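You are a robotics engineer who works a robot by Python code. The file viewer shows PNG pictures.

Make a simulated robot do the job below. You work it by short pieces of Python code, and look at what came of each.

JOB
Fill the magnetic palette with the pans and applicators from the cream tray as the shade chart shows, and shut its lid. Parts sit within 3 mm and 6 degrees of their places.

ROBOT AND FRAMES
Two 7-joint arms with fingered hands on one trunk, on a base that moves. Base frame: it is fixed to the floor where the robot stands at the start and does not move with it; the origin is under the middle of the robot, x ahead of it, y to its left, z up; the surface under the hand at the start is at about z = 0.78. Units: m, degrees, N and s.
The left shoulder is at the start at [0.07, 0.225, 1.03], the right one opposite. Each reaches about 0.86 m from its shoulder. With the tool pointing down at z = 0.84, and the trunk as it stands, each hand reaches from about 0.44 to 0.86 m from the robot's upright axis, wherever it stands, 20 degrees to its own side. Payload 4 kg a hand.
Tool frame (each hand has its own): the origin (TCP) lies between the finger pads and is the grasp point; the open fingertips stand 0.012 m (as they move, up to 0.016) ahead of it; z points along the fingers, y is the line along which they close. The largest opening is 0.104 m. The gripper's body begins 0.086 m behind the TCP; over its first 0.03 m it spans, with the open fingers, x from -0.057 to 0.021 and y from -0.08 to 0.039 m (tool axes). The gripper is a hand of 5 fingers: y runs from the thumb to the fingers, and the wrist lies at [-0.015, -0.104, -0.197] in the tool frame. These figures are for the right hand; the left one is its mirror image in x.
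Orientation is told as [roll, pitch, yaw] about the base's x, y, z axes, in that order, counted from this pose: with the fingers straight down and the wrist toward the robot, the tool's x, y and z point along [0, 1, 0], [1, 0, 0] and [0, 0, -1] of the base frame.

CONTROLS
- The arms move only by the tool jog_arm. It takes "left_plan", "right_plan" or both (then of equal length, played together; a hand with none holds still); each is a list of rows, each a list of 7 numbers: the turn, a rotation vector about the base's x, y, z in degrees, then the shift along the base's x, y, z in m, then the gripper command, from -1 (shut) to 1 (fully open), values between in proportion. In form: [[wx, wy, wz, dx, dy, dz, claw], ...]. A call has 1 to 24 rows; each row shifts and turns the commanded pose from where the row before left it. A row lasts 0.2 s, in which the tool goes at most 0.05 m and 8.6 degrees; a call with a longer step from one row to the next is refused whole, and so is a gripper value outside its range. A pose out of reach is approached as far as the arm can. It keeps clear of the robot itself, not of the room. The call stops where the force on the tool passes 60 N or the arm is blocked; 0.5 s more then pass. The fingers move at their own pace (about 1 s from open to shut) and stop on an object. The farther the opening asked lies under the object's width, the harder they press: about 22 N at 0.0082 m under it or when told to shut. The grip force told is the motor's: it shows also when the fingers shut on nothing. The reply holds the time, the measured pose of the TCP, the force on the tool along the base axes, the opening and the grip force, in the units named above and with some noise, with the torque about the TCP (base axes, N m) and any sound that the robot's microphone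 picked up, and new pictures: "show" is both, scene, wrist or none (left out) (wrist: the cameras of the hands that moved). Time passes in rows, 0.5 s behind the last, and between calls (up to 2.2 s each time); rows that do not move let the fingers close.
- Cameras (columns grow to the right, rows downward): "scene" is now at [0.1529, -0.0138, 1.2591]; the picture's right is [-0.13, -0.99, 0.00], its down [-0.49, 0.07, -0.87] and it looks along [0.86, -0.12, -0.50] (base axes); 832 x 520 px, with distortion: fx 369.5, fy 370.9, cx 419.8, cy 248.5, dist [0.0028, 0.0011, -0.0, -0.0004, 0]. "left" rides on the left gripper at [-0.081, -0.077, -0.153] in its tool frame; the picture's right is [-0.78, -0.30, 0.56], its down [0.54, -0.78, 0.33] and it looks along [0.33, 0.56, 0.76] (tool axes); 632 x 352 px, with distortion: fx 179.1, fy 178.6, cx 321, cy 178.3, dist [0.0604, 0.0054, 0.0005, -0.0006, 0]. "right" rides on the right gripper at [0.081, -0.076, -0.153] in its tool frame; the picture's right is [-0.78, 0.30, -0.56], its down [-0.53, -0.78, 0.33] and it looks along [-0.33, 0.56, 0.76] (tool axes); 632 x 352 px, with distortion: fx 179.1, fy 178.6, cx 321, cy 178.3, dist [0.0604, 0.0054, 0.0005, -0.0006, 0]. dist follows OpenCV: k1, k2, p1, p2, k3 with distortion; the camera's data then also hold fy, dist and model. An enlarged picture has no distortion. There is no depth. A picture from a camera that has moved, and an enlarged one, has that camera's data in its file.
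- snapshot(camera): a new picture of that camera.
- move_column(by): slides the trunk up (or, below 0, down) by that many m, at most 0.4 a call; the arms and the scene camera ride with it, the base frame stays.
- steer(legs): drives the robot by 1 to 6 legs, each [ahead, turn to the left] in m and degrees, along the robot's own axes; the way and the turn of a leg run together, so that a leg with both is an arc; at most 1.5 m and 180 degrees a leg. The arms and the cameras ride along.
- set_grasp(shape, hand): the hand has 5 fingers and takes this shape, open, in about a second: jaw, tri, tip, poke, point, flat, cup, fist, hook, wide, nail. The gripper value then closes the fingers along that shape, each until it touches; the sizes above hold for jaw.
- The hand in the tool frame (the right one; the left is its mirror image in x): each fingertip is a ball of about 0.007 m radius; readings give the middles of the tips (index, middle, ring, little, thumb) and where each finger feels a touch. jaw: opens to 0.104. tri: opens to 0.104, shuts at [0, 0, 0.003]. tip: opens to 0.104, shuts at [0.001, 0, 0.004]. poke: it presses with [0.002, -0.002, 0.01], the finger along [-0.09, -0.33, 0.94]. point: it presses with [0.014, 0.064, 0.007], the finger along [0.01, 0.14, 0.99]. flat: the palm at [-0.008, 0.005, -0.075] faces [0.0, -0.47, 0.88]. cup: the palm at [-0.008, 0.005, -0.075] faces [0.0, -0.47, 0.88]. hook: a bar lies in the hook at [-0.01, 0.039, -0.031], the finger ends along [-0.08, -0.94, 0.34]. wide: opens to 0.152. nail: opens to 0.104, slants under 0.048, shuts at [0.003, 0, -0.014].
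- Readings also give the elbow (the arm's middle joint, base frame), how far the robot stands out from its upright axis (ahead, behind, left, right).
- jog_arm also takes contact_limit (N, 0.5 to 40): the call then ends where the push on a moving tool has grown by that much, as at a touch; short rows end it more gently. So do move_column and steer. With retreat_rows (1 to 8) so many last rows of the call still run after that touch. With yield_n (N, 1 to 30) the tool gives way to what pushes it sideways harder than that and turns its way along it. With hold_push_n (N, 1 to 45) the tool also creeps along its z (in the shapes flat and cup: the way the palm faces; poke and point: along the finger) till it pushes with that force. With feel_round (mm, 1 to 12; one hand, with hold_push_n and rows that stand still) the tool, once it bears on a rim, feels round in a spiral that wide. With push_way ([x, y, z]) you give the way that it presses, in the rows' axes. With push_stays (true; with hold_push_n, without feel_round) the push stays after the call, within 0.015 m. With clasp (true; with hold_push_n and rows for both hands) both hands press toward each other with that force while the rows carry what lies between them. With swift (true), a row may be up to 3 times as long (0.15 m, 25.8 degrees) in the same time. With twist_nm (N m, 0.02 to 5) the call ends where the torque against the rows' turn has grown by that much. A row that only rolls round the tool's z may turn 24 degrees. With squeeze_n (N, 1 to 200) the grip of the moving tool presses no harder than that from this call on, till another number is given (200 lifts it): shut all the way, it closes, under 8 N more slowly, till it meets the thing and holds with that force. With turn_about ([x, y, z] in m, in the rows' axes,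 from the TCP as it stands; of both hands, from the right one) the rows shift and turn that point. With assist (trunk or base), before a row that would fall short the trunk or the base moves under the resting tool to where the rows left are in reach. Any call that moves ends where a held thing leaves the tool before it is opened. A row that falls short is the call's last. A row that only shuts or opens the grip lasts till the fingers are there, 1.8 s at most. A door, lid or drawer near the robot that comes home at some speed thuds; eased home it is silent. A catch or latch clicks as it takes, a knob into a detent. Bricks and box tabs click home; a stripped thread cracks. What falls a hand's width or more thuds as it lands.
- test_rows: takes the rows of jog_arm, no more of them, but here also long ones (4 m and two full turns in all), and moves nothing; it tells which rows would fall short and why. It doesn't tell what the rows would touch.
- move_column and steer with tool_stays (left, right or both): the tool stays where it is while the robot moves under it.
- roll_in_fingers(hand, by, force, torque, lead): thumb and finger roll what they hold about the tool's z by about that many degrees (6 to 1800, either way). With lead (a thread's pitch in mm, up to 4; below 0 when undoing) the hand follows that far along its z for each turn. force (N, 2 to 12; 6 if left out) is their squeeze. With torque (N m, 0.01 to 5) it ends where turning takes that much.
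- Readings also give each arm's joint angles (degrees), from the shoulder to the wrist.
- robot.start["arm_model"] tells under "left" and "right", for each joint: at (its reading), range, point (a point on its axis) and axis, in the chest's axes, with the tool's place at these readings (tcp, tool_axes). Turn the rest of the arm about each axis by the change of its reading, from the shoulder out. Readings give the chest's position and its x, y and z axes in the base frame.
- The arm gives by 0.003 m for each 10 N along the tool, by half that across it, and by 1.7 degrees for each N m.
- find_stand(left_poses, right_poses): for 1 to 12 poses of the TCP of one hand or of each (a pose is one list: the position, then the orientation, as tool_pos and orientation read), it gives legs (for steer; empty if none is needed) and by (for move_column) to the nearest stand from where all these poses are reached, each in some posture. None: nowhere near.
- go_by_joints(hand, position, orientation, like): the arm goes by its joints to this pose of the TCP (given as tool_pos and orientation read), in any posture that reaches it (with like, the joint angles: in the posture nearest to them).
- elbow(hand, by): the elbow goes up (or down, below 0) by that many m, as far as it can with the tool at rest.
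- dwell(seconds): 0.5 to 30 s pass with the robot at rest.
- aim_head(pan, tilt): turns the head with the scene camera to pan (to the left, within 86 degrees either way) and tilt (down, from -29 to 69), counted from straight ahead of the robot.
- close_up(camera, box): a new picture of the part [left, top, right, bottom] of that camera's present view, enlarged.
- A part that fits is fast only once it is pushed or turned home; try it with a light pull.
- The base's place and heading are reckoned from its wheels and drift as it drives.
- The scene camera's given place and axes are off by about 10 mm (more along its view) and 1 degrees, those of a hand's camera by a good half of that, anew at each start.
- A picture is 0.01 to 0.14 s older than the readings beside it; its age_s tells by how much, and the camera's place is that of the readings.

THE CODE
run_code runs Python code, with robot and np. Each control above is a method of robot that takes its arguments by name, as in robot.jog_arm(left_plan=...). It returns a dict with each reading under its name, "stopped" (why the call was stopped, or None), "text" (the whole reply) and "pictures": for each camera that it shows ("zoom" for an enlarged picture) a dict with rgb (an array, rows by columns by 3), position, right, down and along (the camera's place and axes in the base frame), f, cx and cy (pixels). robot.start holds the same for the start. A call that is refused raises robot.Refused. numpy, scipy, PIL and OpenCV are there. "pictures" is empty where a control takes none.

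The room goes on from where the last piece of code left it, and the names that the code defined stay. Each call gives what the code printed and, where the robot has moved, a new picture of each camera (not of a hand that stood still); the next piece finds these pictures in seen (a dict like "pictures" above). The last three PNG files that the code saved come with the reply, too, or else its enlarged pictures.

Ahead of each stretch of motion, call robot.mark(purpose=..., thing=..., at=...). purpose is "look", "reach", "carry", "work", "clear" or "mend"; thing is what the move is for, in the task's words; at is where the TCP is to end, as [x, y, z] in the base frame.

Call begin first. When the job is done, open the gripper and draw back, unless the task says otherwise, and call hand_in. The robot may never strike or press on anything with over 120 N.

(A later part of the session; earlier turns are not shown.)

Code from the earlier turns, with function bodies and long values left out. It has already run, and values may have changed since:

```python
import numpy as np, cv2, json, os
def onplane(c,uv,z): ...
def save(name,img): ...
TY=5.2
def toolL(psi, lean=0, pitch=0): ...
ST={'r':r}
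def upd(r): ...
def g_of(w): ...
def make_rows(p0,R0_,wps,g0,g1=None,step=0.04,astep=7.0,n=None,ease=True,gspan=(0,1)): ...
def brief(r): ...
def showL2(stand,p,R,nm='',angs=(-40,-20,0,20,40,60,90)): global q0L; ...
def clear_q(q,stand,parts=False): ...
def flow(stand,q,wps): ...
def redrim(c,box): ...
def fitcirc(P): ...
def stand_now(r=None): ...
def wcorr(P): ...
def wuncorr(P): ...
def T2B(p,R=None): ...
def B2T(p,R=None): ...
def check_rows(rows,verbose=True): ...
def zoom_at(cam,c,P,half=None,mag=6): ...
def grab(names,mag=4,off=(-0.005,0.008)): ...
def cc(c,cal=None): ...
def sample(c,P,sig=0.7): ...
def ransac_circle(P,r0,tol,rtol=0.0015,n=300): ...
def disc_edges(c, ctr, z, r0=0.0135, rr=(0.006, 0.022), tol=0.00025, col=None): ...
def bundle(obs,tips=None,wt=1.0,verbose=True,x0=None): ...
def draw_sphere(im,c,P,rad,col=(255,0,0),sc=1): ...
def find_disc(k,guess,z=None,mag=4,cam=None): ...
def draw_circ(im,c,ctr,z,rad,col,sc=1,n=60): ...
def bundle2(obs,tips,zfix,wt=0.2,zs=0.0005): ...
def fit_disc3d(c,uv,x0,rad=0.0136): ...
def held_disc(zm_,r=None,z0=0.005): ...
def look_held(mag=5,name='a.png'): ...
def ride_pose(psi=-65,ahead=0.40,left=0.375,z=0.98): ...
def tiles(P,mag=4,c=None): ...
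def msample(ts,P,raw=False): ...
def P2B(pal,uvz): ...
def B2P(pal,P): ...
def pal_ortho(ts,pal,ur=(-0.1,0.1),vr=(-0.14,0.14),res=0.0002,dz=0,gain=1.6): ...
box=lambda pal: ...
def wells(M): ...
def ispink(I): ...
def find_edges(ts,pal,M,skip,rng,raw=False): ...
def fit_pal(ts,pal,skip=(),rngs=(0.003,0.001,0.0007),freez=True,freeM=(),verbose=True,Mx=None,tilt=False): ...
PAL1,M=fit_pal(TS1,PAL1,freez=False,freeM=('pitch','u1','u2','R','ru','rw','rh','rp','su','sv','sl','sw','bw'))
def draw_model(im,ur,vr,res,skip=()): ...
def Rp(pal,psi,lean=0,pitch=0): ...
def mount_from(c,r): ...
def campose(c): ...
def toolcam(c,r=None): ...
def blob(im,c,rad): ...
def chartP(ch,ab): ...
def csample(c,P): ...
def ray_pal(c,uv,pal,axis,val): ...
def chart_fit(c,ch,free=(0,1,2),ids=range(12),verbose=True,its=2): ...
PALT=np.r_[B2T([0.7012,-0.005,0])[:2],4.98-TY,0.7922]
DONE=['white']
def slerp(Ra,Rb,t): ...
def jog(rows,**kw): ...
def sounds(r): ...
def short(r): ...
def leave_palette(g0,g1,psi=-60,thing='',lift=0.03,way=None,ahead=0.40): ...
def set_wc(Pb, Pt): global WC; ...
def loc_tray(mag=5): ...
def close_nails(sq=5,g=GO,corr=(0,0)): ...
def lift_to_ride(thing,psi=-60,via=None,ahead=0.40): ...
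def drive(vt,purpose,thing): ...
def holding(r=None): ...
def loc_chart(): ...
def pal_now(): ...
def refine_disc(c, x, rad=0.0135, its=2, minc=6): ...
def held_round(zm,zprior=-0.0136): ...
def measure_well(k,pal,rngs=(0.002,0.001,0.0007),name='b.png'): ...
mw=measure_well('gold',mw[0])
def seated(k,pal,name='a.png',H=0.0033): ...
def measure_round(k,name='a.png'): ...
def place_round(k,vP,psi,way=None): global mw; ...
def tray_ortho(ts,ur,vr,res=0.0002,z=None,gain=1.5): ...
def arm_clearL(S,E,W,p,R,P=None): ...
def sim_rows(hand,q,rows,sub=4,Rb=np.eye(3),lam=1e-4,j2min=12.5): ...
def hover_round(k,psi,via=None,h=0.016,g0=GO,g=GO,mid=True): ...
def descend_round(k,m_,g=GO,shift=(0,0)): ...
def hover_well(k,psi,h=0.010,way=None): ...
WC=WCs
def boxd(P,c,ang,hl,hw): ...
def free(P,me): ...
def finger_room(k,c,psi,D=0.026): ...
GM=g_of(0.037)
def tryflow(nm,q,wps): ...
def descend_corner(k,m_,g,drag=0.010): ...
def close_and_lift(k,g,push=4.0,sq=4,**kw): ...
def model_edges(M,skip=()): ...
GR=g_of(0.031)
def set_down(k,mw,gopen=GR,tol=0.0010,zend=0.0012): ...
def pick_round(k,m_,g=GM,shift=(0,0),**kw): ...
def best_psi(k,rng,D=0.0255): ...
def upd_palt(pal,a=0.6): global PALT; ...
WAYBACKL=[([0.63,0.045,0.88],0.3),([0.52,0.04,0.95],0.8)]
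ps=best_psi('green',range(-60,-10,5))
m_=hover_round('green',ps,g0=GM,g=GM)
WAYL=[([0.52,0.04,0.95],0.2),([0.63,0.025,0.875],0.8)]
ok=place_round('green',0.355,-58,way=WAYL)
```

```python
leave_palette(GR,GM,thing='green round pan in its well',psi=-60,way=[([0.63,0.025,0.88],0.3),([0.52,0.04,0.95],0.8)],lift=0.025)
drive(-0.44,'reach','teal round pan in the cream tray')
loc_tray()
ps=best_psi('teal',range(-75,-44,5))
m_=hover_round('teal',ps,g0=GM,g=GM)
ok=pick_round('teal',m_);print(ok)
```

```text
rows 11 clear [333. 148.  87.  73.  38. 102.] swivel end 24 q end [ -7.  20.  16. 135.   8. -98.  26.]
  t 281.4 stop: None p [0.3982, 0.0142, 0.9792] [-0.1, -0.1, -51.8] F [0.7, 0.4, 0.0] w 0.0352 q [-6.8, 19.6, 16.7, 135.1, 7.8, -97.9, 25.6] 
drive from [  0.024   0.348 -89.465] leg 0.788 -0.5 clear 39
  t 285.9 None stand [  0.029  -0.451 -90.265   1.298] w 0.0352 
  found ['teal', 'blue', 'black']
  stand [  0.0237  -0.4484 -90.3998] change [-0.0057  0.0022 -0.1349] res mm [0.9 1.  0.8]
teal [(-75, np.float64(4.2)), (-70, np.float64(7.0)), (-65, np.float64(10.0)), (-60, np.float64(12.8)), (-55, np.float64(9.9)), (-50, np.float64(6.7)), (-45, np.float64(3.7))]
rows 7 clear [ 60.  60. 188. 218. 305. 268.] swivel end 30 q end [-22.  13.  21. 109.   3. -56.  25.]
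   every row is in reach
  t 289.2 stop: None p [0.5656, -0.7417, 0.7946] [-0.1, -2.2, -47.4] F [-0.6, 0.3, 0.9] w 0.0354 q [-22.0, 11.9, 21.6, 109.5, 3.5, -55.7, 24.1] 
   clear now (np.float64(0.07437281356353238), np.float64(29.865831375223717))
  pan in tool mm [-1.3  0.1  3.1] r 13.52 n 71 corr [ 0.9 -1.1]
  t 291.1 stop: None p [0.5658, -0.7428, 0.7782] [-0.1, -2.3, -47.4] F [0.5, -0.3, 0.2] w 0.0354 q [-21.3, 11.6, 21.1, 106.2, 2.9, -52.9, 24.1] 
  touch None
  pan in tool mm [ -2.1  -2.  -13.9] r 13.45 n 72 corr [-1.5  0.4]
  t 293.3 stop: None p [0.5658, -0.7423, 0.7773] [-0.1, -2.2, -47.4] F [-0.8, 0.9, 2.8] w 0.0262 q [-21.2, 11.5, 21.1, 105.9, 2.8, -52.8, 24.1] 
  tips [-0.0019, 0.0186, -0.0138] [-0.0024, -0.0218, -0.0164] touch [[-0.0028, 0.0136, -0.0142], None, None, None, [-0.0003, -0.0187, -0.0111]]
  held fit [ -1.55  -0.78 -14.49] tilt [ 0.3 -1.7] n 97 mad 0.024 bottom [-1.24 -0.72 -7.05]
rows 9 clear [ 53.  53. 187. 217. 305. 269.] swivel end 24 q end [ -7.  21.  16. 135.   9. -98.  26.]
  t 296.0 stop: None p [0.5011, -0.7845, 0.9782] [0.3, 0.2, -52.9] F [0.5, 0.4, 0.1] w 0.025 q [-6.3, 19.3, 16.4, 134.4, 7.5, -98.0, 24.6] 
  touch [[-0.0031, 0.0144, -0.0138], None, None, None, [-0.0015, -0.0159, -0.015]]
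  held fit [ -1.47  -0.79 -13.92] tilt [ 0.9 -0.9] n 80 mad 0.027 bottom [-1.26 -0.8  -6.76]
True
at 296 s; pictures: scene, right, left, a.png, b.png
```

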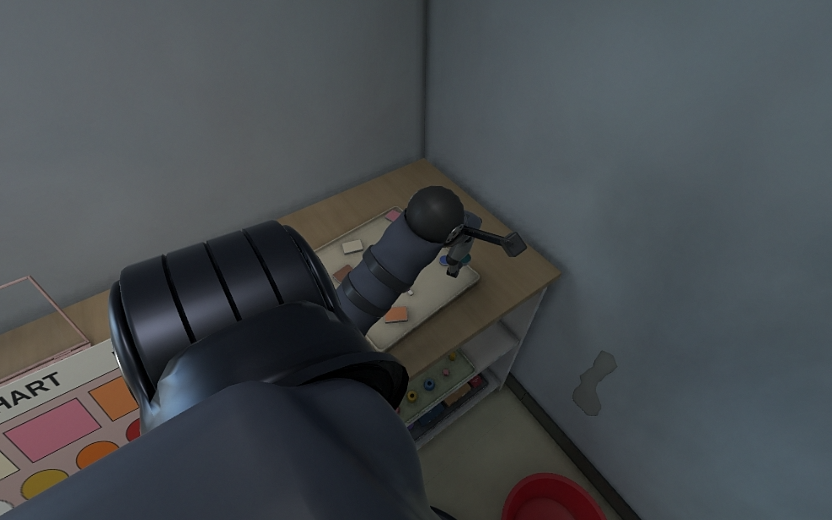

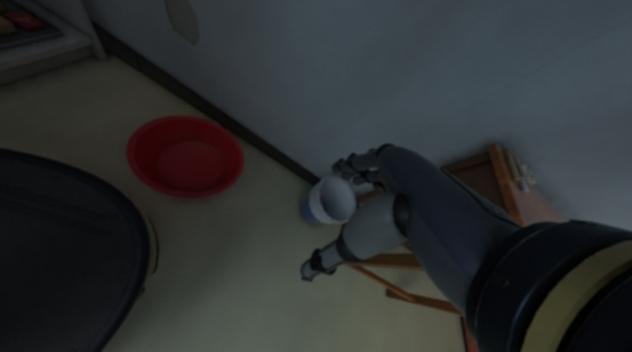

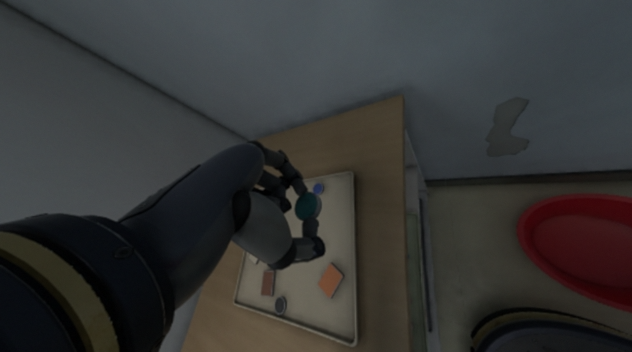

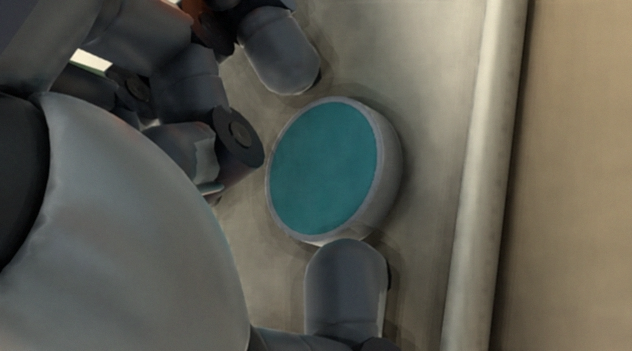

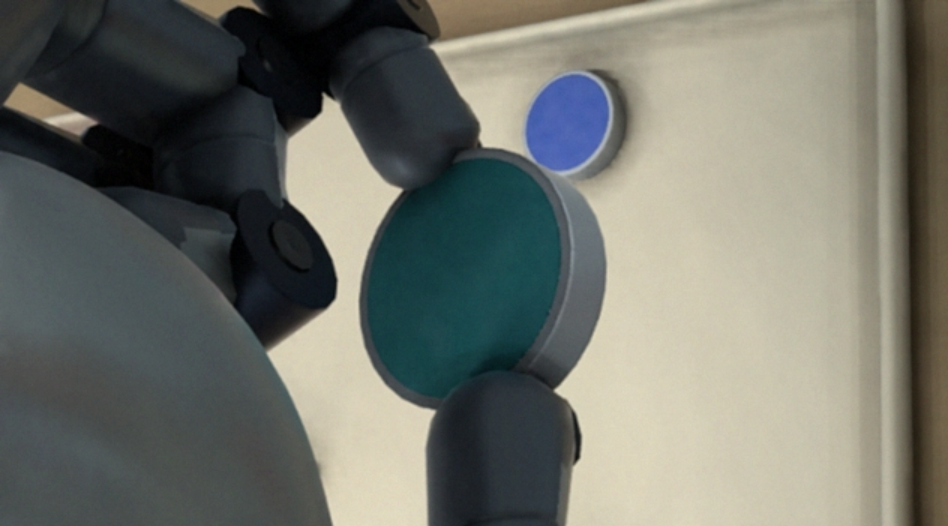

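```python
WAYL=[([0.515,0.04,0.95],0.2),([0.635,0.015,0.865],0.8)]
ok=place_round('teal',0.345,-62,way=WAYL);upd_palt(mw[0])
```

```text
drive from [  0.024  -0.448 -90.4  ] leg -0.793 0.0 clear 47
  t 301.0 None stand [  0.029   0.338 -90.1     1.299] w 0.025 
  stand [  0.0265   0.3375 -90.045 ] change [-0.0025 -0.      0.0548] res mm [0. 0.]
  held fit [ -1.71  -1.07 -14.26] tilt [ 0.4 -1.2] n 99 mad 0.021 bottom [-1.46 -1.02 -6.93]
rows 12 clear [312. 120.  81.  46.  32.  94.] swivel end 38 q end [ -8.  32.  36.  74.  39. -50. -14.]
  t 305.3 stop: None p [0.6726, 0.0484, 0.7956] [0.0, -1.0, -54.8] F [0.8, -0.2, -0.1] w 0.025 q [-8.1, 31.8, 35.5, 73.9, 38.9, -49.7, -13.9] 
pal [0.6991 0.0294 7.2477 0.7922] n 272 inl 250 mad mm 0.085
  held fit [ -1.8   -0.99 -13.92] tilt [ 0.5 -0.8] n 99 mad 0.018 bottom [-1.65 -0.99 -6.76]
  pan->well mm [ 0.16 -1.16 -9.7 ]
  t 307.9 stop: None p [0.6726, 0.0468, 0.7863] [0.1, -1.0, -54.9] F [-0.1, 0.8, -0.6] w 0.025 q [-7.4, 31.7, 34.9, 72.1, 39.1, -48.4, -14.7] 
pal [0.6996 0.028  7.2047 0.792 ] n 270 inl 253 mad mm 0.081
  held fit [ -1.67  -0.79 -13.66] tilt [ 0.6 -0.8] n 100 mad 0.018 bottom [-1.59 -0.87 -6.63]
  pan->well mm [-0.32  0.36 -1.76]
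  t 310.4 stop: None p [0.6727, 0.0467, 0.7865] [0.1, -1.0, -54.8] F [0.7, -0.2, 0.5] w 0.0305 q [-7.4, 31.6, 34.9, 72.1, 39.0, -48.4, -14.7] 
  seated: offset mm [ 0.52 -0.02] tilt [-0.4  0. ] height mm 2.5
  SEATED
  palette in map [ 0.6962 -0.0694 -0.1973  0.7924] was [ 0.6976 -0.068  -0.2003  0.7924]
at 311 s; pictures: scene, right, left, b.png, a.png
```

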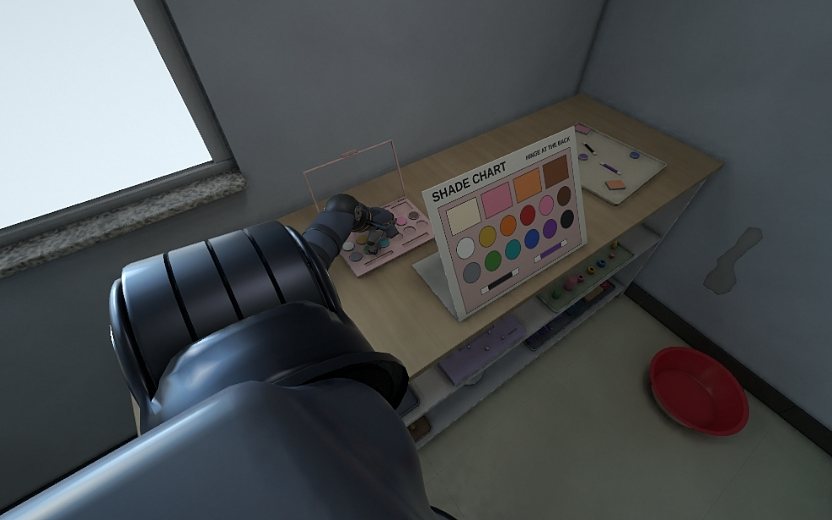

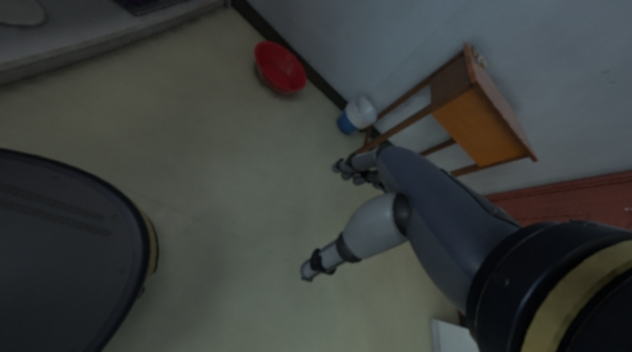

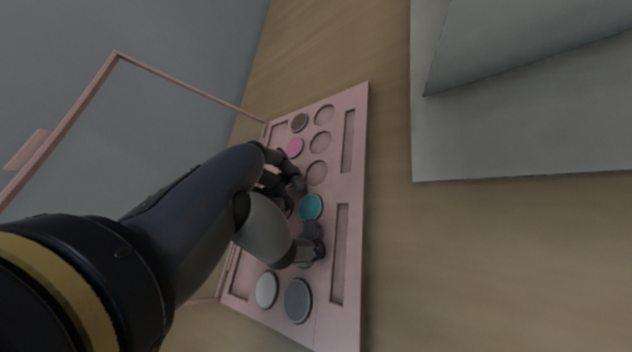

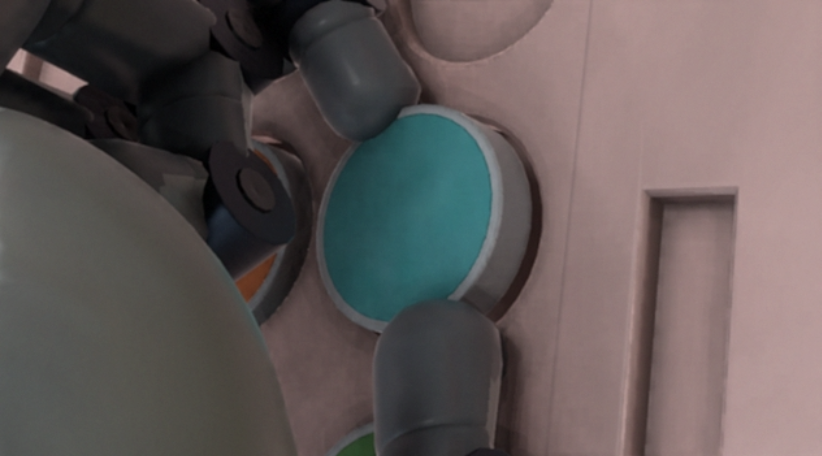

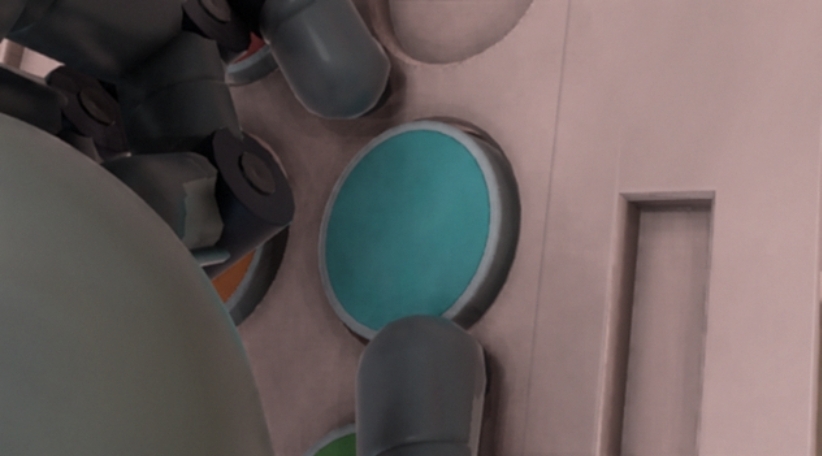

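```python
leave_palette(GR,GM,thing='teal round pan in its well',psi=-55,way=[([0.64,0.012,0.865],0.2),([0.515,0.04,0.95],0.8)],lift=0.02)
drive(-0.44,'reach','blue round pan in the cream tray')
loc_tray()
ps=best_psi('blue',range(-30,1,5))
m_=hover_round('blue',ps,g0=GM,g=GM)
ok=pick_round('blue',m_);print(ok)
```

```text
rows 12 clear [308. 118.  82.  44.  34.  95.] swivel end 22 q end [  -5.   19.   14.  134.    4. -100.   29.]
  t 313.6 stop: None p [0.4052, -0.0033, 0.9804] [-0.1, -0.1, -47.4] F [0.8, 0.1, 1.1] w 0.0359 q [-5.1, 18.3, 14.7, 134.7, 3.0, -100.0, 28.5] 
drive from [  0.027   0.337 -90.145] leg 0.777 0.0 clear 45
  t 317.7 None stand [  0.032  -0.439 -89.645   1.298] w 0.0359 
  found ['blue', 'black']
  stand [  0.0339  -0.4357 -89.9553] change [ 0.0015  0.0031 -0.3103] res mm [0.3 0.3]
blue [(-30, np.float64(-0.3)), (-25, np.float64(2.8)), (-20, np.float64(5.8)), (-15, np.float64(8.8)), (-10, np.float64(11.9)), (-5, np.float64(15.1)), (0, np.float64(18.0))]
rows 8 clear [ 55.  55. 280. 312. 330. 321.] swivel end 11 q end [ 12.  13.  16.  79. -24. -73.  61.]
   every row is in reach
  t 319.8 stop: None p [0.6499, -0.8464, 0.7969] [0.0, -2.1, -7.4] F [-0.7, 0.0, 0.7] w 0.0359 q [11.5, 13.3, 15.6, 79.1, -24.2, -73.3, 61.3] 
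   clear now (np.float64(0.10754206005378747), np.float64(11.71669533093098))
  pan in tool mm [-2.5 -1.9  5.3] r 13.58 n 67 corr [-0.7 -1.2]
  t 321.1 stop: None p [0.6493, -0.8464, 0.7777] [0.0, -2.1, -7.4] F [-0.2, -1.4, 0.2] w 0.0359 q [11.7, 12.9, 15.3, 75.6, -25.1, -70.4, 63.1] 
  touch None
  pan in tool mm [ -1.6  -0.6 -13.1] r 13.57 n 72 corr [ 0.  -0.4]
  t 322.8 stop: None p [0.648, -0.8472, 0.7766] [-0.1, -2.1, -7.4] F [-1.2, 0.0, 5.2] w 0.0253 q [11.8, 12.9, 15.3, 75.2, -25.1, -70.0, 63.2] 
  tips [-0.0018, 0.0186, -0.0137] [-0.0018, -0.0207, -0.015] touch [[-0.0019, 0.0138, -0.0135], None, None, None, [-0.0019, -0.019, -0.0111]]
  held fit [ -1.71  -0.78 -14.63] tilt [ 0.2 -1.4] n 97 mad 0.021 bottom [-1.37 -0.64 -7.12]
rows 10 clear [ 45.  45. 263. 294. 322. 304.] swivel end 24 q end [ -7.  20.  18. 135.  10. -97.  25.]
  t 325.3 stop: None p [0.5173, -0.7676, 0.9781] [0.4, -0.2, -52.2] F [0.4, 0.9, -0.6] w 0.0244 q [-7.5, 19.9, 18.1, 134.5, 8.8, -96.9, 24.4] 
  touch [[-0.0032, 0.0145, -0.0123], None, None, None, [-0.0019, -0.0149, -0.0153]]
  held fit [ -1.76  -0.54 -13.72] tilt [ 0.7 -0.4] n 87 mad 0.018 bottom [-1.63 -0.55 -6.66]
True
at 325 s; pictures: scene, right, left, a.png, b.png
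```

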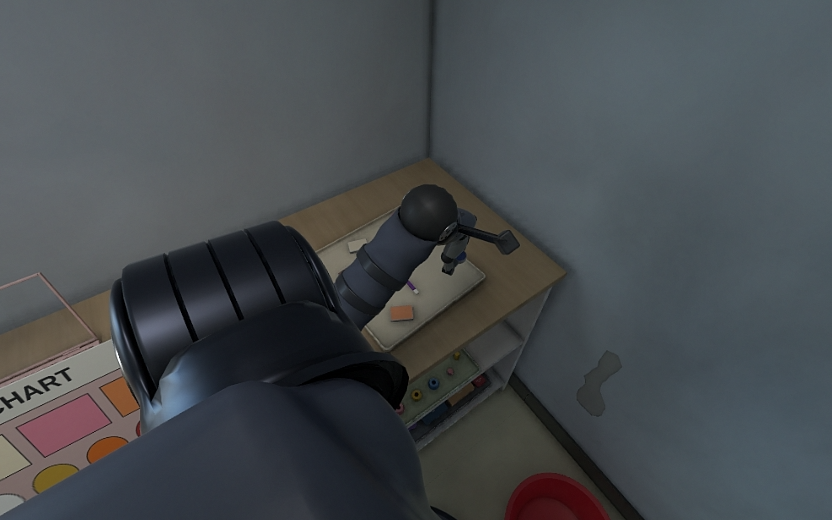

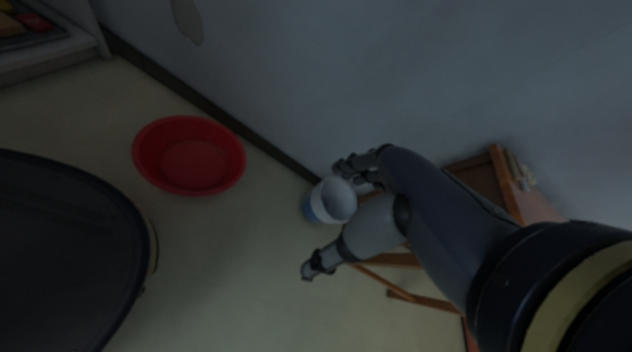

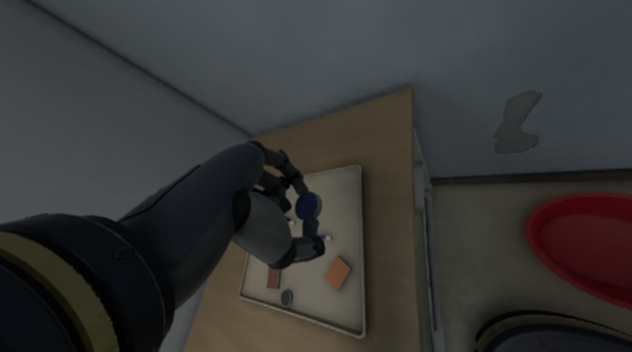

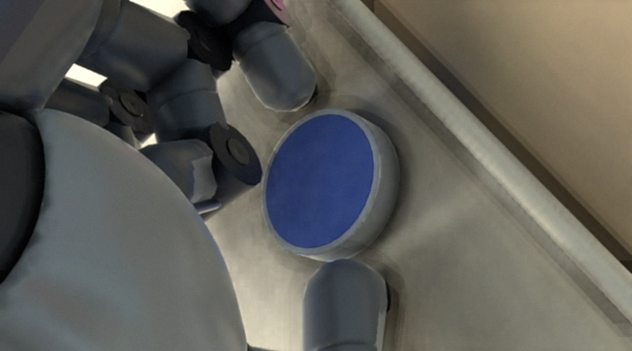

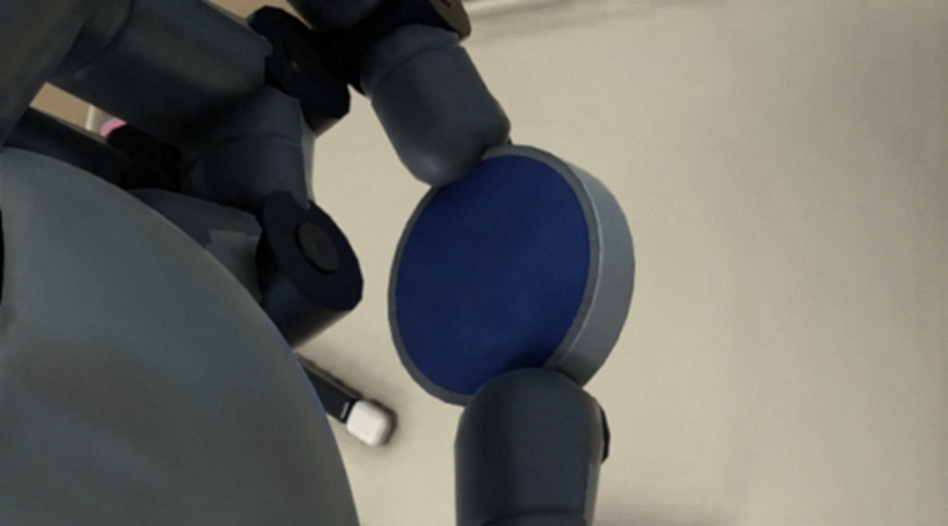

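```python
def sim_place(k,vP,psi,way,lean=0,psi0=-60):
    st=[0.025,vP,-90,1.30];q=ST['r']['left_joint angles'];w=np.r_[PALT[:2]+wells(M)[k],0.786];R0_=toolL(psi0);Rg=toolL(psi,lean)
    Q,c,s_,e,n=flow(st,q,[(P,slerp(R0_,Rg,t)) for P,t in way]+[(w+[0,0,0.03],Rg),(w,Rg)])
    cs=np.array([clear_q(x,st,True)[0] for x in Q]).min(0);print(k,vP,psi,(cs*1e3).round(),'err %.0f n%d'%(e*1e3,n),Q[-1].round());return cs.min()
WAYM=[([0.51,0.04,0.955],0.2),([0.645,0.012,0.865],0.8)]
for ps in (-66,-75,-85): sim_place('blue',0.33,ps,WAYM)
WAYR2=[([0.505,0.035,0.96],0.15),([0.63,0.025,0.89],0.6),([0.69,-0.06,0.835],0.95)]
for ps in (-70,-80,-90): sim_place('purple',0.31,ps,WAYR2)
for ps in (-70,-80,-90): sim_place('black',0.295,ps,WAYR2)
```

```text
blue 0.33 -66 [270.  93.  76.  19.  30.  88.] err 0 n13 [ -1.  34.  30.  65.  41. -49. -19.]
blue 0.33 -75 [267. 107.  76.  35.  30.  88.] err 0 n13 [ -1.  37.  29.  61.  51. -49. -33.]
blue 0.33 -85 [258. 120.  76.  55.  30.  88.] err 0 n13 [  1.  40.  28.  56.  61. -52. -48.]
purple 0.31 -70 [232.  76.  72.  17.  27.  82.] err 0 n15 [  3.  36.  27.  60.  45. -48. -25.]
purple 0.31 -80 [225.  88.  72.  28.  27.  82.] err 0 n15 [  4.  39.  25.  55.  56. -50. -40.]
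purple 0.31 -90 [213.  96.  72.  45.  27.  82.] err 0 n15 [  7.  41.  23.  49.  65. -53. -55.]
black 0.295 -70 [195.  50.  69.  18.  27.  79.] err 0 n17 [  8.  37.  24.  55.  44. -47. -24.]
black 0.295 -80 [188.  61.  69.  27.  27.  78.] err 0 n17 [ 10.  40.  22.  50.  55. -49. -41.]
black 0.295 -90 [174.  66.  69.  38.  27.  78.] err 0 n17 [ 14.  42.  20.  43.  64. -52. -57.]
at 325 s; pictures: none, as the robot has not moved
```

```python
def place_round(k,vP,psi,way=None,zend=0.0012,tol=0.0010):
    global mw
    drive(vP,'carry',k+' round pan to its well')
    if loc_chart() is None or not holding(): print('stop');return False
    mw=hover_well(k,psi,h=0.010,way=way)
    if mw is None: return False
    ok=set_down(k,mw,zend=zend,tol=tol);upd_palt(mw[0])
    if ok is True: DONE.append(k)
    return ok
ok=place_round('blue',0.335,-84,way=WAYM,zend=0.0028,tol=0.0008)
```

```text
drive from [  0.034  -0.435 -89.955] leg -0.77 0.0 clear 28
  t 329.5 None stand [  0.033   0.329 -89.855   1.301] w 0.0244 
  stand [  0.0232   0.3259 -89.7829] change [-0.0097 -0.0031  0.0723] res mm [0. 0.]
  held fit [ -1.9   -0.72 -13.96] tilt [ 0.4 -0.6] n 101 mad 0.019 bottom [-1.74 -0.69 -6.78]
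rows 13 clear [263. 120.  76.  56.  30.  87.] swivel end 42 q end [ -0.  40.  29.  59.  61. -53. -46.]
  t 332.5 stop: None p [0.6811, 0.0106, 0.7965] [0.0, -1.0, -76.3] F [-0.1, -0.5, 0.0] w 0.0243 q [-0.4, 39.8, 28.0, 59.2, 61.1, -52.1, -45.1] 
pal [0.705  0.0329 7.3159 0.7911] n 209 inl 196 mad mm 0.082
  held fit [ -1.94  -0.59 -13.3 ] tilt [ 0.5 -0. ] n 98 mad 0.017 bottom [-1.97 -0.68 -6.45]
  pan->well mm [  0.46   0.77 -10.43]
  t 333.4 stop: None p [0.6836, 0.0127, 0.7884] [0.0, -1.0, -76.7] F [0.3, 0.0, -0.3] w 0.0243 q [0.4, 39.6, 27.8, 57.0, 62.0, -51.5, -47.6] 
pal [0.7045 0.0343 7.1391 0.7918] n 205 inl 189 mad mm 0.065
  held fit [ -1.98  -0.61 -13.32] tilt [ 0.5 -0. ] n 98 mad 0.017 bottom [-2.   -0.69 -6.46]
  pan->well mm [-0.19 -0.23 -2.95]
  t 334.2 stop: None p [0.6835, 0.0123, 0.7885] [0.0, -1.0, -76.7] F [0.5, -1.7, 0.3] w 0.0317 q [0.5, 39.6, 27.8, 57.1, 61.9, -51.5, -47.5] 
  seated: offset mm [0.33 1.48] tilt [-0.3  0.1] height mm 2.4
  CHECK
  palette in map [ 0.6967 -0.0696 -0.3671  0.7924] was [ 0.6967 -0.0689 -0.1985  0.7924]
at 336 s; pictures: scene, right, left, b.png, a.png
```

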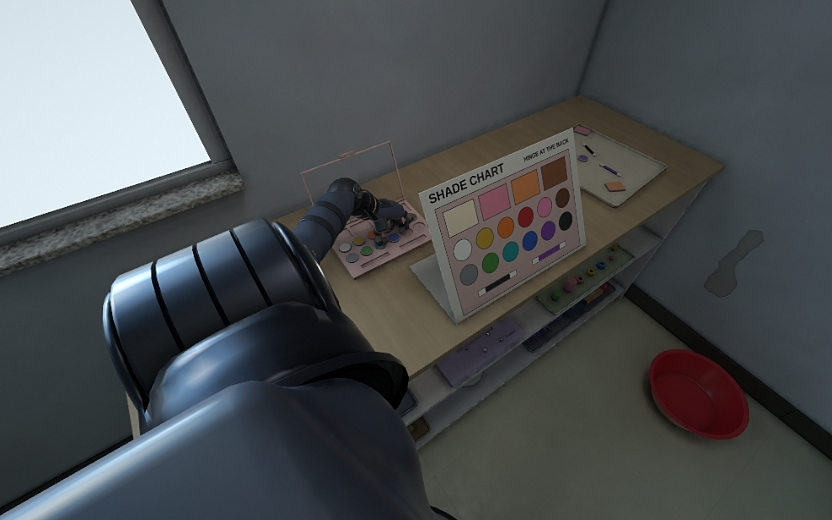

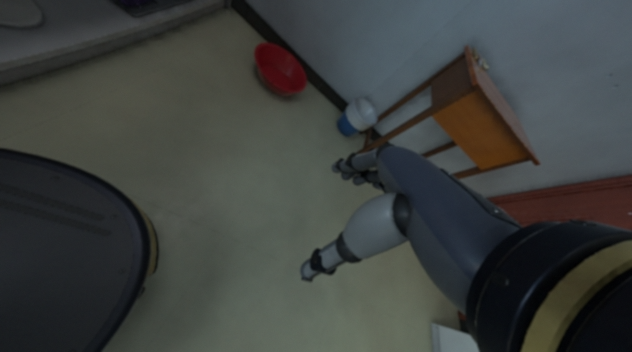

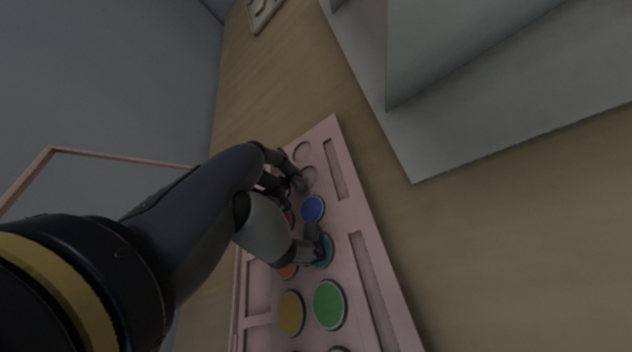

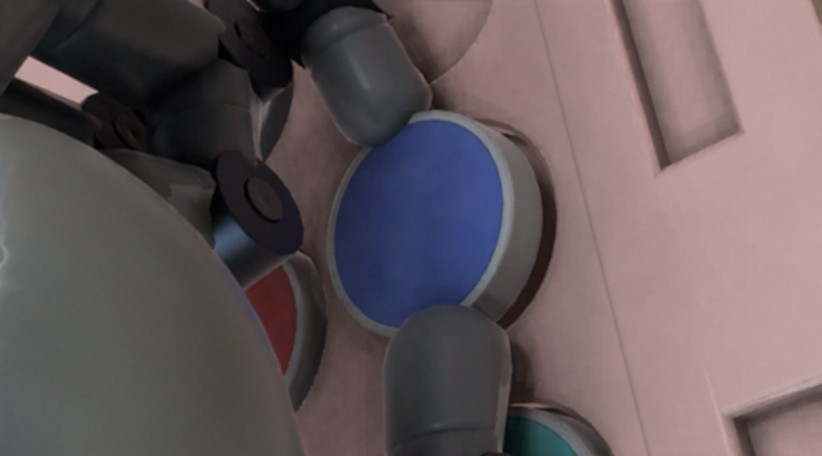

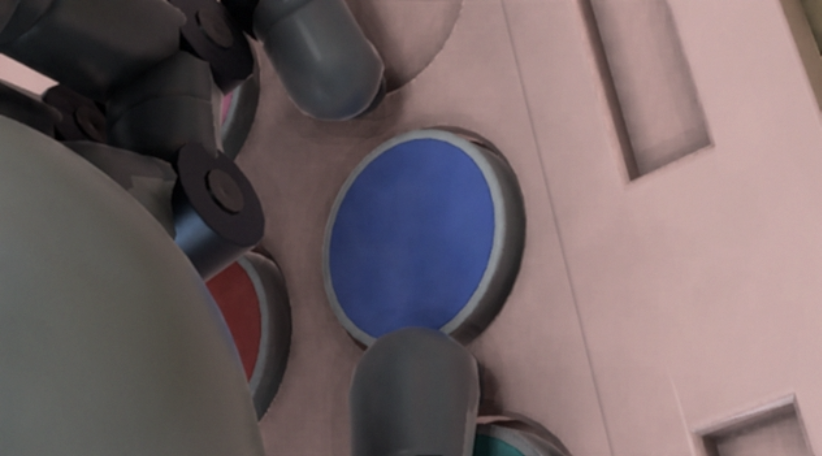

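```python
DONE.append('blue')
_seated=seated
def seated(k,pal,name='a.png',H=0.0028):
    ts=tiles(box(pal),mag=3.5);pal,_=fit_pal(ts,pal,skip=tuple(DONE)+(k,),rngs=(0.002,0.001,0.0007),verbose=False)
    c=robot.snapshot(camera='left')['pictures']['left'];w=P2B(pal,[*wells(M)[k],H]);zm=zoom_at('left',cc(c),w,mag=6)
    save(name,cv2.resize(cv2.convertScaleAbs(zm['rgb'],alpha=1.4),None,fx=1.3,fy=1.3))
    e=disc_edges(cc(zm),w,w[2],tol=0.0005);o=refine_disc(cc(zm),np.r_[e['c'] if e else w[:2],w[2],0,0],rad=0.0136,its=3)
    if o is None: print('  seated? no fit');return False
    flat=fitcirc(onplane(cc(zm),o[1],w[2]));off=B2P(pal,np.r_[flat[0],w[2]])[:2]-wells(M)[k];tilt=np.degrees(o[0][3:]);h=o[0][2]-pal[3]
    print('  seated: offset mm',(off*1e3).round(2),'tilt',tilt.round(1),'height mm %.1f'%(h*1e3))
    return bool(np.linalg.norm(off)<0.0019 and np.linalg.norm(tilt)<1.5 and h<0.004)
leave_palette(GR,GM,thing='blue round pan in its well',psi=-50,way=[([0.645,0.012,0.865],0.15),([0.51,0.04,0.955],0.7)],lift=0.02)
drive(-0.46,'reach','purple round pan in the cream tray')
loc_tray()
ps=best_psi('purple',range(-30,11,5))
m_=hover_round('purple',-10,g0=GM,g=GM)
ok=pick_round('purple',m_);print(ok)
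```

```text
rows 14 clear [267. 120.  81.  58.  35.  93.] swivel end 22 q end [  -4.   20.   11.  134.   -0. -102.   35.]
  t 339.5 stop: None p [0.4115, -0.0115, 0.9791] [0.4, -0.1, -42.0] F [-0.4, 1.1, 0.4] w 0.0357 q [-3.7, 17.5, 12.7, 133.9, -1.4, -101.8, 32.1] 
drive from [  0.023   0.326 -89.783] leg 0.786 0.0 clear 45
  t 343.9 None stand [  0.033  -0.464 -89.383   1.3  ] w 0.0357 
  found ['black']
  stand [  0.0287  -0.4652 -89.3829] change [-0.004  -0.0015  0.    ] res mm [0.]
purple [(-30, np.float64(28.0)), (-25, np.float64(24.8)), (-20, np.float64(21.8)), (-15, np.float64(19.2)), (-10, np.float64(17.2)), (-5, np.float64(16.2)), (0, np.float64(15.4)), (5, np.float64(12.3)), (10, np.float64(9.8))]
rows 9 clear [ 62.  58. 214. 244. 288. 280.] swivel end 23 q end [-10.  14.  34.  95. -13. -69.  53.]
   every row is in reach
  t 348.0 stop: None p [0.7306, -0.6844, 0.7935] [0.1, -2.1, -2.3] F [-0.4, -0.4, 0.4] w 0.0357 q [-9.5, 13.4, 34.6, 94.9, -13.6, -68.6, 52.0] 
   clear now (np.float64(0.05967835878851384), np.float64(22.45932979895278))
  pan in tool mm [ 0.2 -0.9  1.8] r 13.48 n 65 corr [0.4 1.4]
  t 349.7 stop: None p [0.7316, -0.6838, 0.779] [0.2, -2.1, -2.4] F [0.7, 0.2, 0.1] w 0.0357 q [-9.4, 13.1, 34.4, 92.4, -14.2, -66.1, 52.8] 
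  touch None
  pan in tool mm [ -1.   -0.4 -11.1] r 13.62 n 72 corr [0.4 0.2]
  t 352.1 stop: None p [0.7324, -0.6837, 0.777] [0.1, -2.1, -2.4] F [-0.6, 0.6, 3.3] w 0.0256 q [-9.3, 13.0, 34.4, 92.0, -14.3, -65.6, 52.9] 
  tips [-0.001, 0.019, -0.0142] [-0.0021, -0.0213, -0.0148] touch [[-0.0025, 0.0136, -0.0138], None, None, None, [-0.0014, -0.0193, -0.0114]]
  held fit [ -1.98  -0.69 -14.42] tilt [ 0.  -1.5] n 98 mad 0.022 bottom [-1.72 -0.63 -7.01]
rows 11 clear [ 47.  47. 208. 238. 287. 273.] swivel end 25 q end [ -7.  22.  15. 135.   9. -98.  28.]
  t 355.4 stop: None p [0.5285, -0.7859, 0.9787] [-0.2, 0.2, -51.5] F [0.5, 0.2, 0.1] w 0.0247 q [-7.0, 21.0, 15.9, 134.4, 8.8, -97.5, 26.9] 
  touch [[-0.0035, 0.0137, -0.0133], None, None, None, [-0.0031, -0.0156, -0.0145]]
  held fit [ -1.96  -0.69 -13.48] tilt [ 0.8 -0.4] n 86 mad 0.037 bottom [-1.89 -0.77 -6.54]
True
at 356 s; pictures: scene, right, left, a.png, b.png
```

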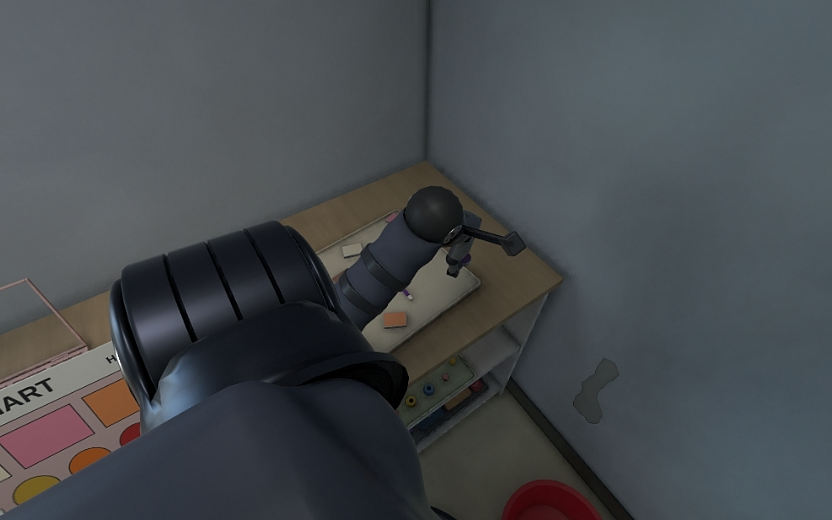

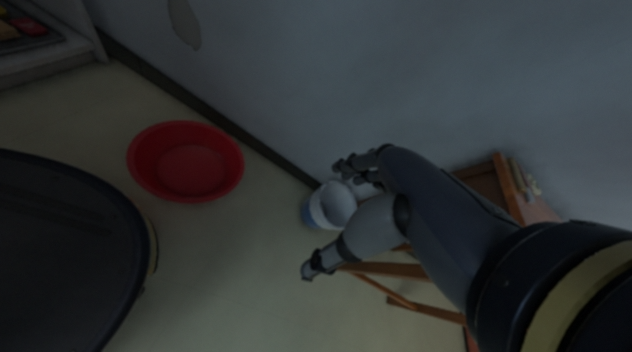

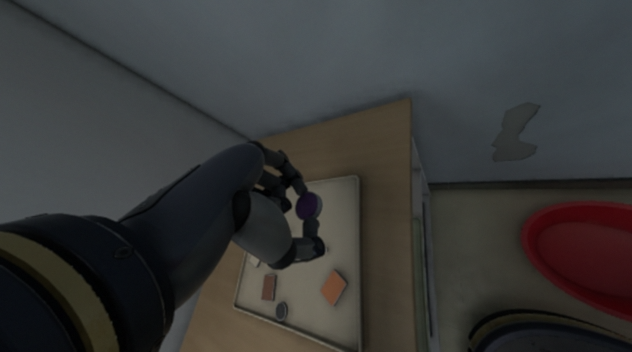

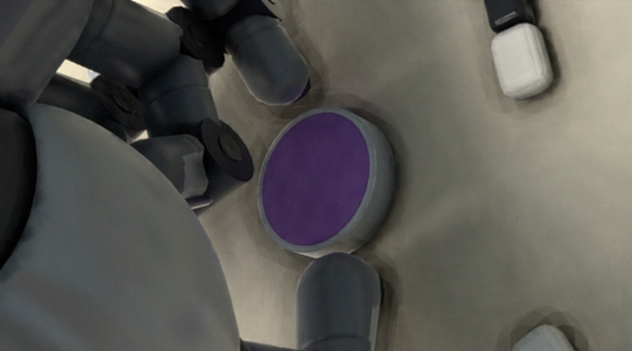

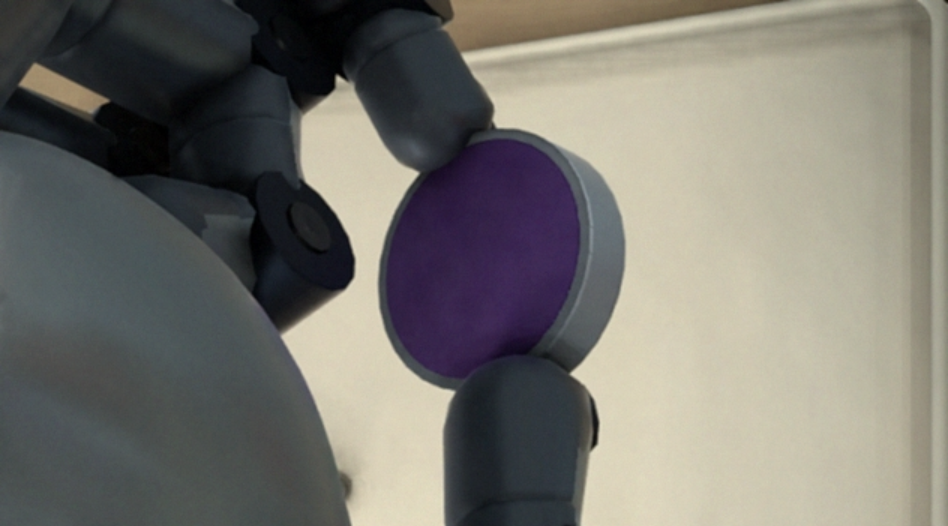

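```python
WAYR2=[([0.505,0.04,0.96],0.15),([0.63,0.028,0.89],0.65),([0.69,-0.06,0.835],1.0)]
ok=place_round('purple',0.318,-88,way=WAYR2,zend=0.0028,tol=0.0008)
```

```text
drive from [  0.029  -0.465 -89.283] leg -0.783 -0.95 clear 40
  t 360.7 None stand [  0.032   0.324 -89.983   1.298] w 0.0247 
  stand [  0.0299   0.325  -90.2883] change [-0.0023  0.0005 -0.3053] res mm [0. 0.]
  held fit [ -2.23  -1.04 -13.87] tilt [ 0.3 -1. ] n 99 mad 0.021 bottom [-2.11 -1.08 -6.73]
rows 15 clear [224. 102.  77.  48.  31.  89.] swivel end 41 q end [  7.  42.  22.  51.  64. -52. -51.]
  t 365.8 stop: None p [0.6989, -0.0239, 0.7956] [0.0, -0.9, -80.5] F [-0.3, -0.5, 0.2] w 0.0251 q [7.1, 42.2, 22.2, 50.8, 64.6, -52.0, -51.2] 
pal [0.7121 0.041  6.8473 0.7924] n 162 inl 155 mad mm 0.085
  held fit [ -2.2   -0.89 -13.16] tilt [ 0.5 -0.5] n 98 mad 0.023 bottom [-2.27 -1.08 -6.38]
  pan->well mm [ -1.72   1.68 -10.59]
  t 369.5 stop: None p [0.6958, -0.0227, 0.7879] [0.0, -1.1, -80.3] F [-0.6, 0.2, 0.7] w 0.0248 q [7.2, 41.6, 22.2, 49.8, 64.8, -51.3, -52.3] 
pal [0.7121 0.0408 6.8462 0.792 ] n 159 inl 152 mad mm 0.095
  held fit [ -2.24  -0.91 -13.24] tilt [ 0.4 -0.5] n 97 mad 0.016 bottom [-2.3  -1.07 -6.42]
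  pan->well mm [-0.19  0.51 -3.08]
  t 372.9 stop: None p [0.6957, -0.0225, 0.7879] [0.0, -1.1, -80.3] F [-0.1, 0.8, 1.1] w 0.0309 q [7.2, 41.6, 22.2, 49.9, 64.8, -51.3, -52.2] 
  seated: offset mm [ 1.04 -0.83] tilt [-0.4  0.1] height mm 2.6
  SEATED
  palette in map [ 0.6965 -0.0669 -1.1409  0.7924] was [ 0.6967 -0.0693 -0.2996  0.7924]
at 375 s; pictures: scene, right, left, b.png, a.png
```

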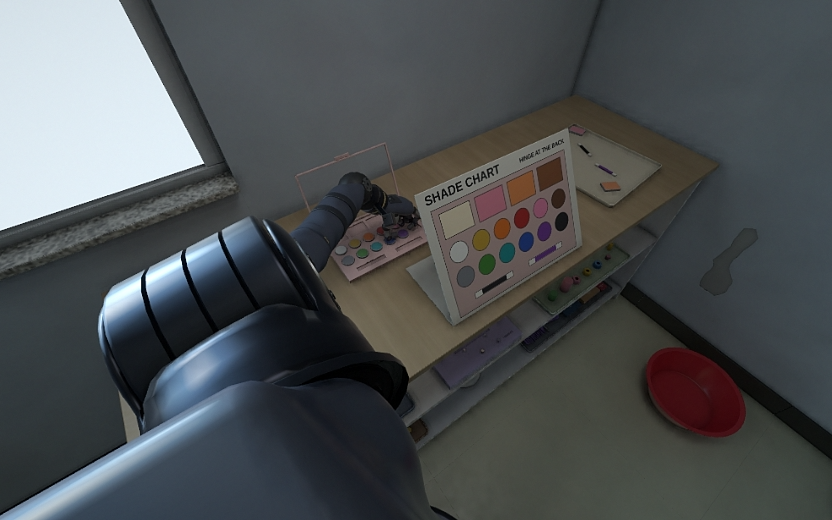

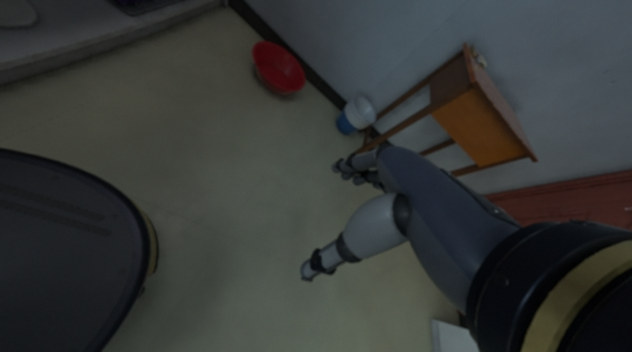

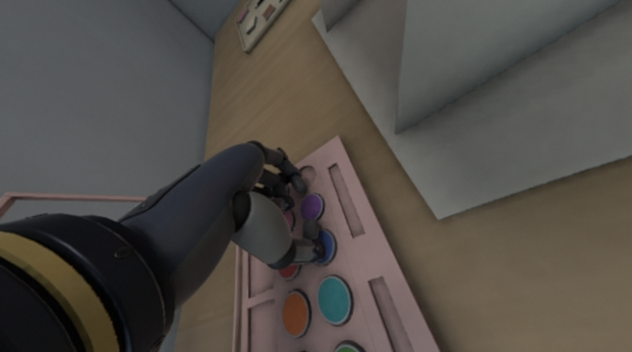

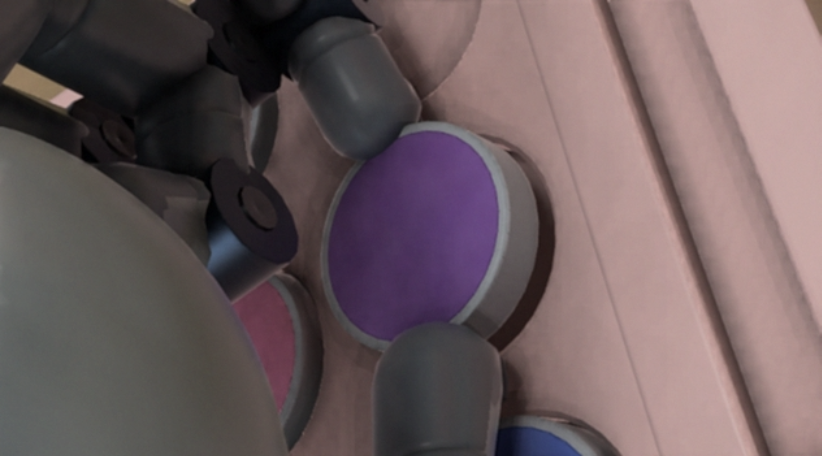

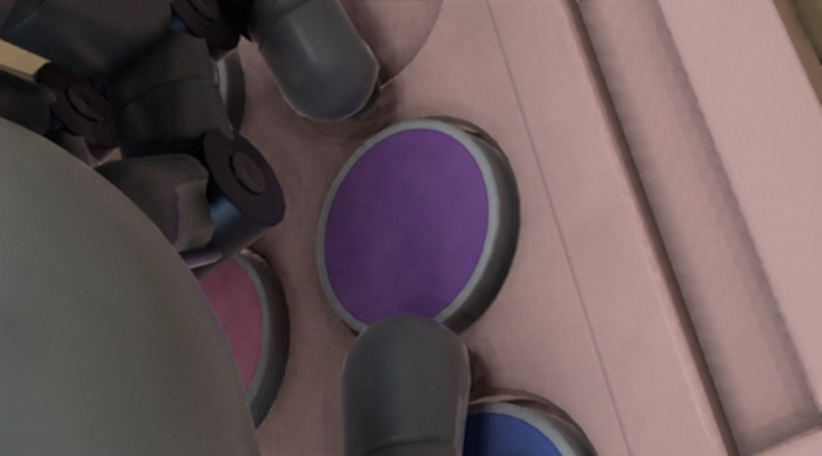

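```python
PALT[2]=-1.1
leave_palette(GR,GM,thing='purple round pan in its well',psi=-50,way=[([0.69,-0.06,0.835],0.0),([0.63,0.028,0.89],0.25),([0.505,0.04,0.96],0.75)],lift=0.018)
drive(-0.46,'reach','black round pan in the cream tray')
loc_tray()
ps=best_psi('black',range(2,24,3))
m_=hover_round('black',12,g0=GM,g=GM)
```

```text
rows 14 clear [234. 103.  82.  50.  34.  92.] swivel end 25 q end [  -6.   22.   12.  135.    2. -102.   37.]
  t 378.6 stop: None p [0.4219, -0.0099, 0.9816] [0.2, -0.1, -42.3] F [-0.8, -0.3, 0.4] w 0.0357 q [-5.1, 20.1, 12.4, 134.9, 0.5, -102.2, 34.9] 
drive from [  0.03    0.325 -90.288] leg 0.785 0.0 clear 44
  t 383.1 None stand [  0.027  -0.468 -90.088   1.299] w 0.0357 
  found ['black']
  stand [  0.0249  -0.4645 -90.0883] change [-0.002   0.0034  0.    ] res mm [0.]
black [(2, np.float64(1.4)), (5, np.float64(3.3)), (8, np.float64(5.0)), (11, np.float64(6.6)), (14, np.float64(7.0)), (17, np.float64(5.0)), (20, np.float64(3.1)), (23, np.float64(1.2))]
rows 11 clear [ 59.  49. 145. 180. 185. 196.] swivel end 37 q end [-25.  13.  32. 107. -15. -82.  79.]
   every row is in reach
  t 386.6 stop: None p [0.6941, -0.5856, 0.7943] [0.1, -1.9, 19.9] F [0.1, -0.9, -0.5] w 0.036 q [-25.7, 13.4, 32.0, 106.6, -14.1, -81.9, 79.2] 
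   clear now (np.float64(0.045834254963650685), np.float64(38.00583368875699))
  pan in tool mm [ 0.3 -0.1  3.4] r 13.62 n 65 corr [0.6 1.9]
at 387 s; pictures: scene, right, left, a.png
```

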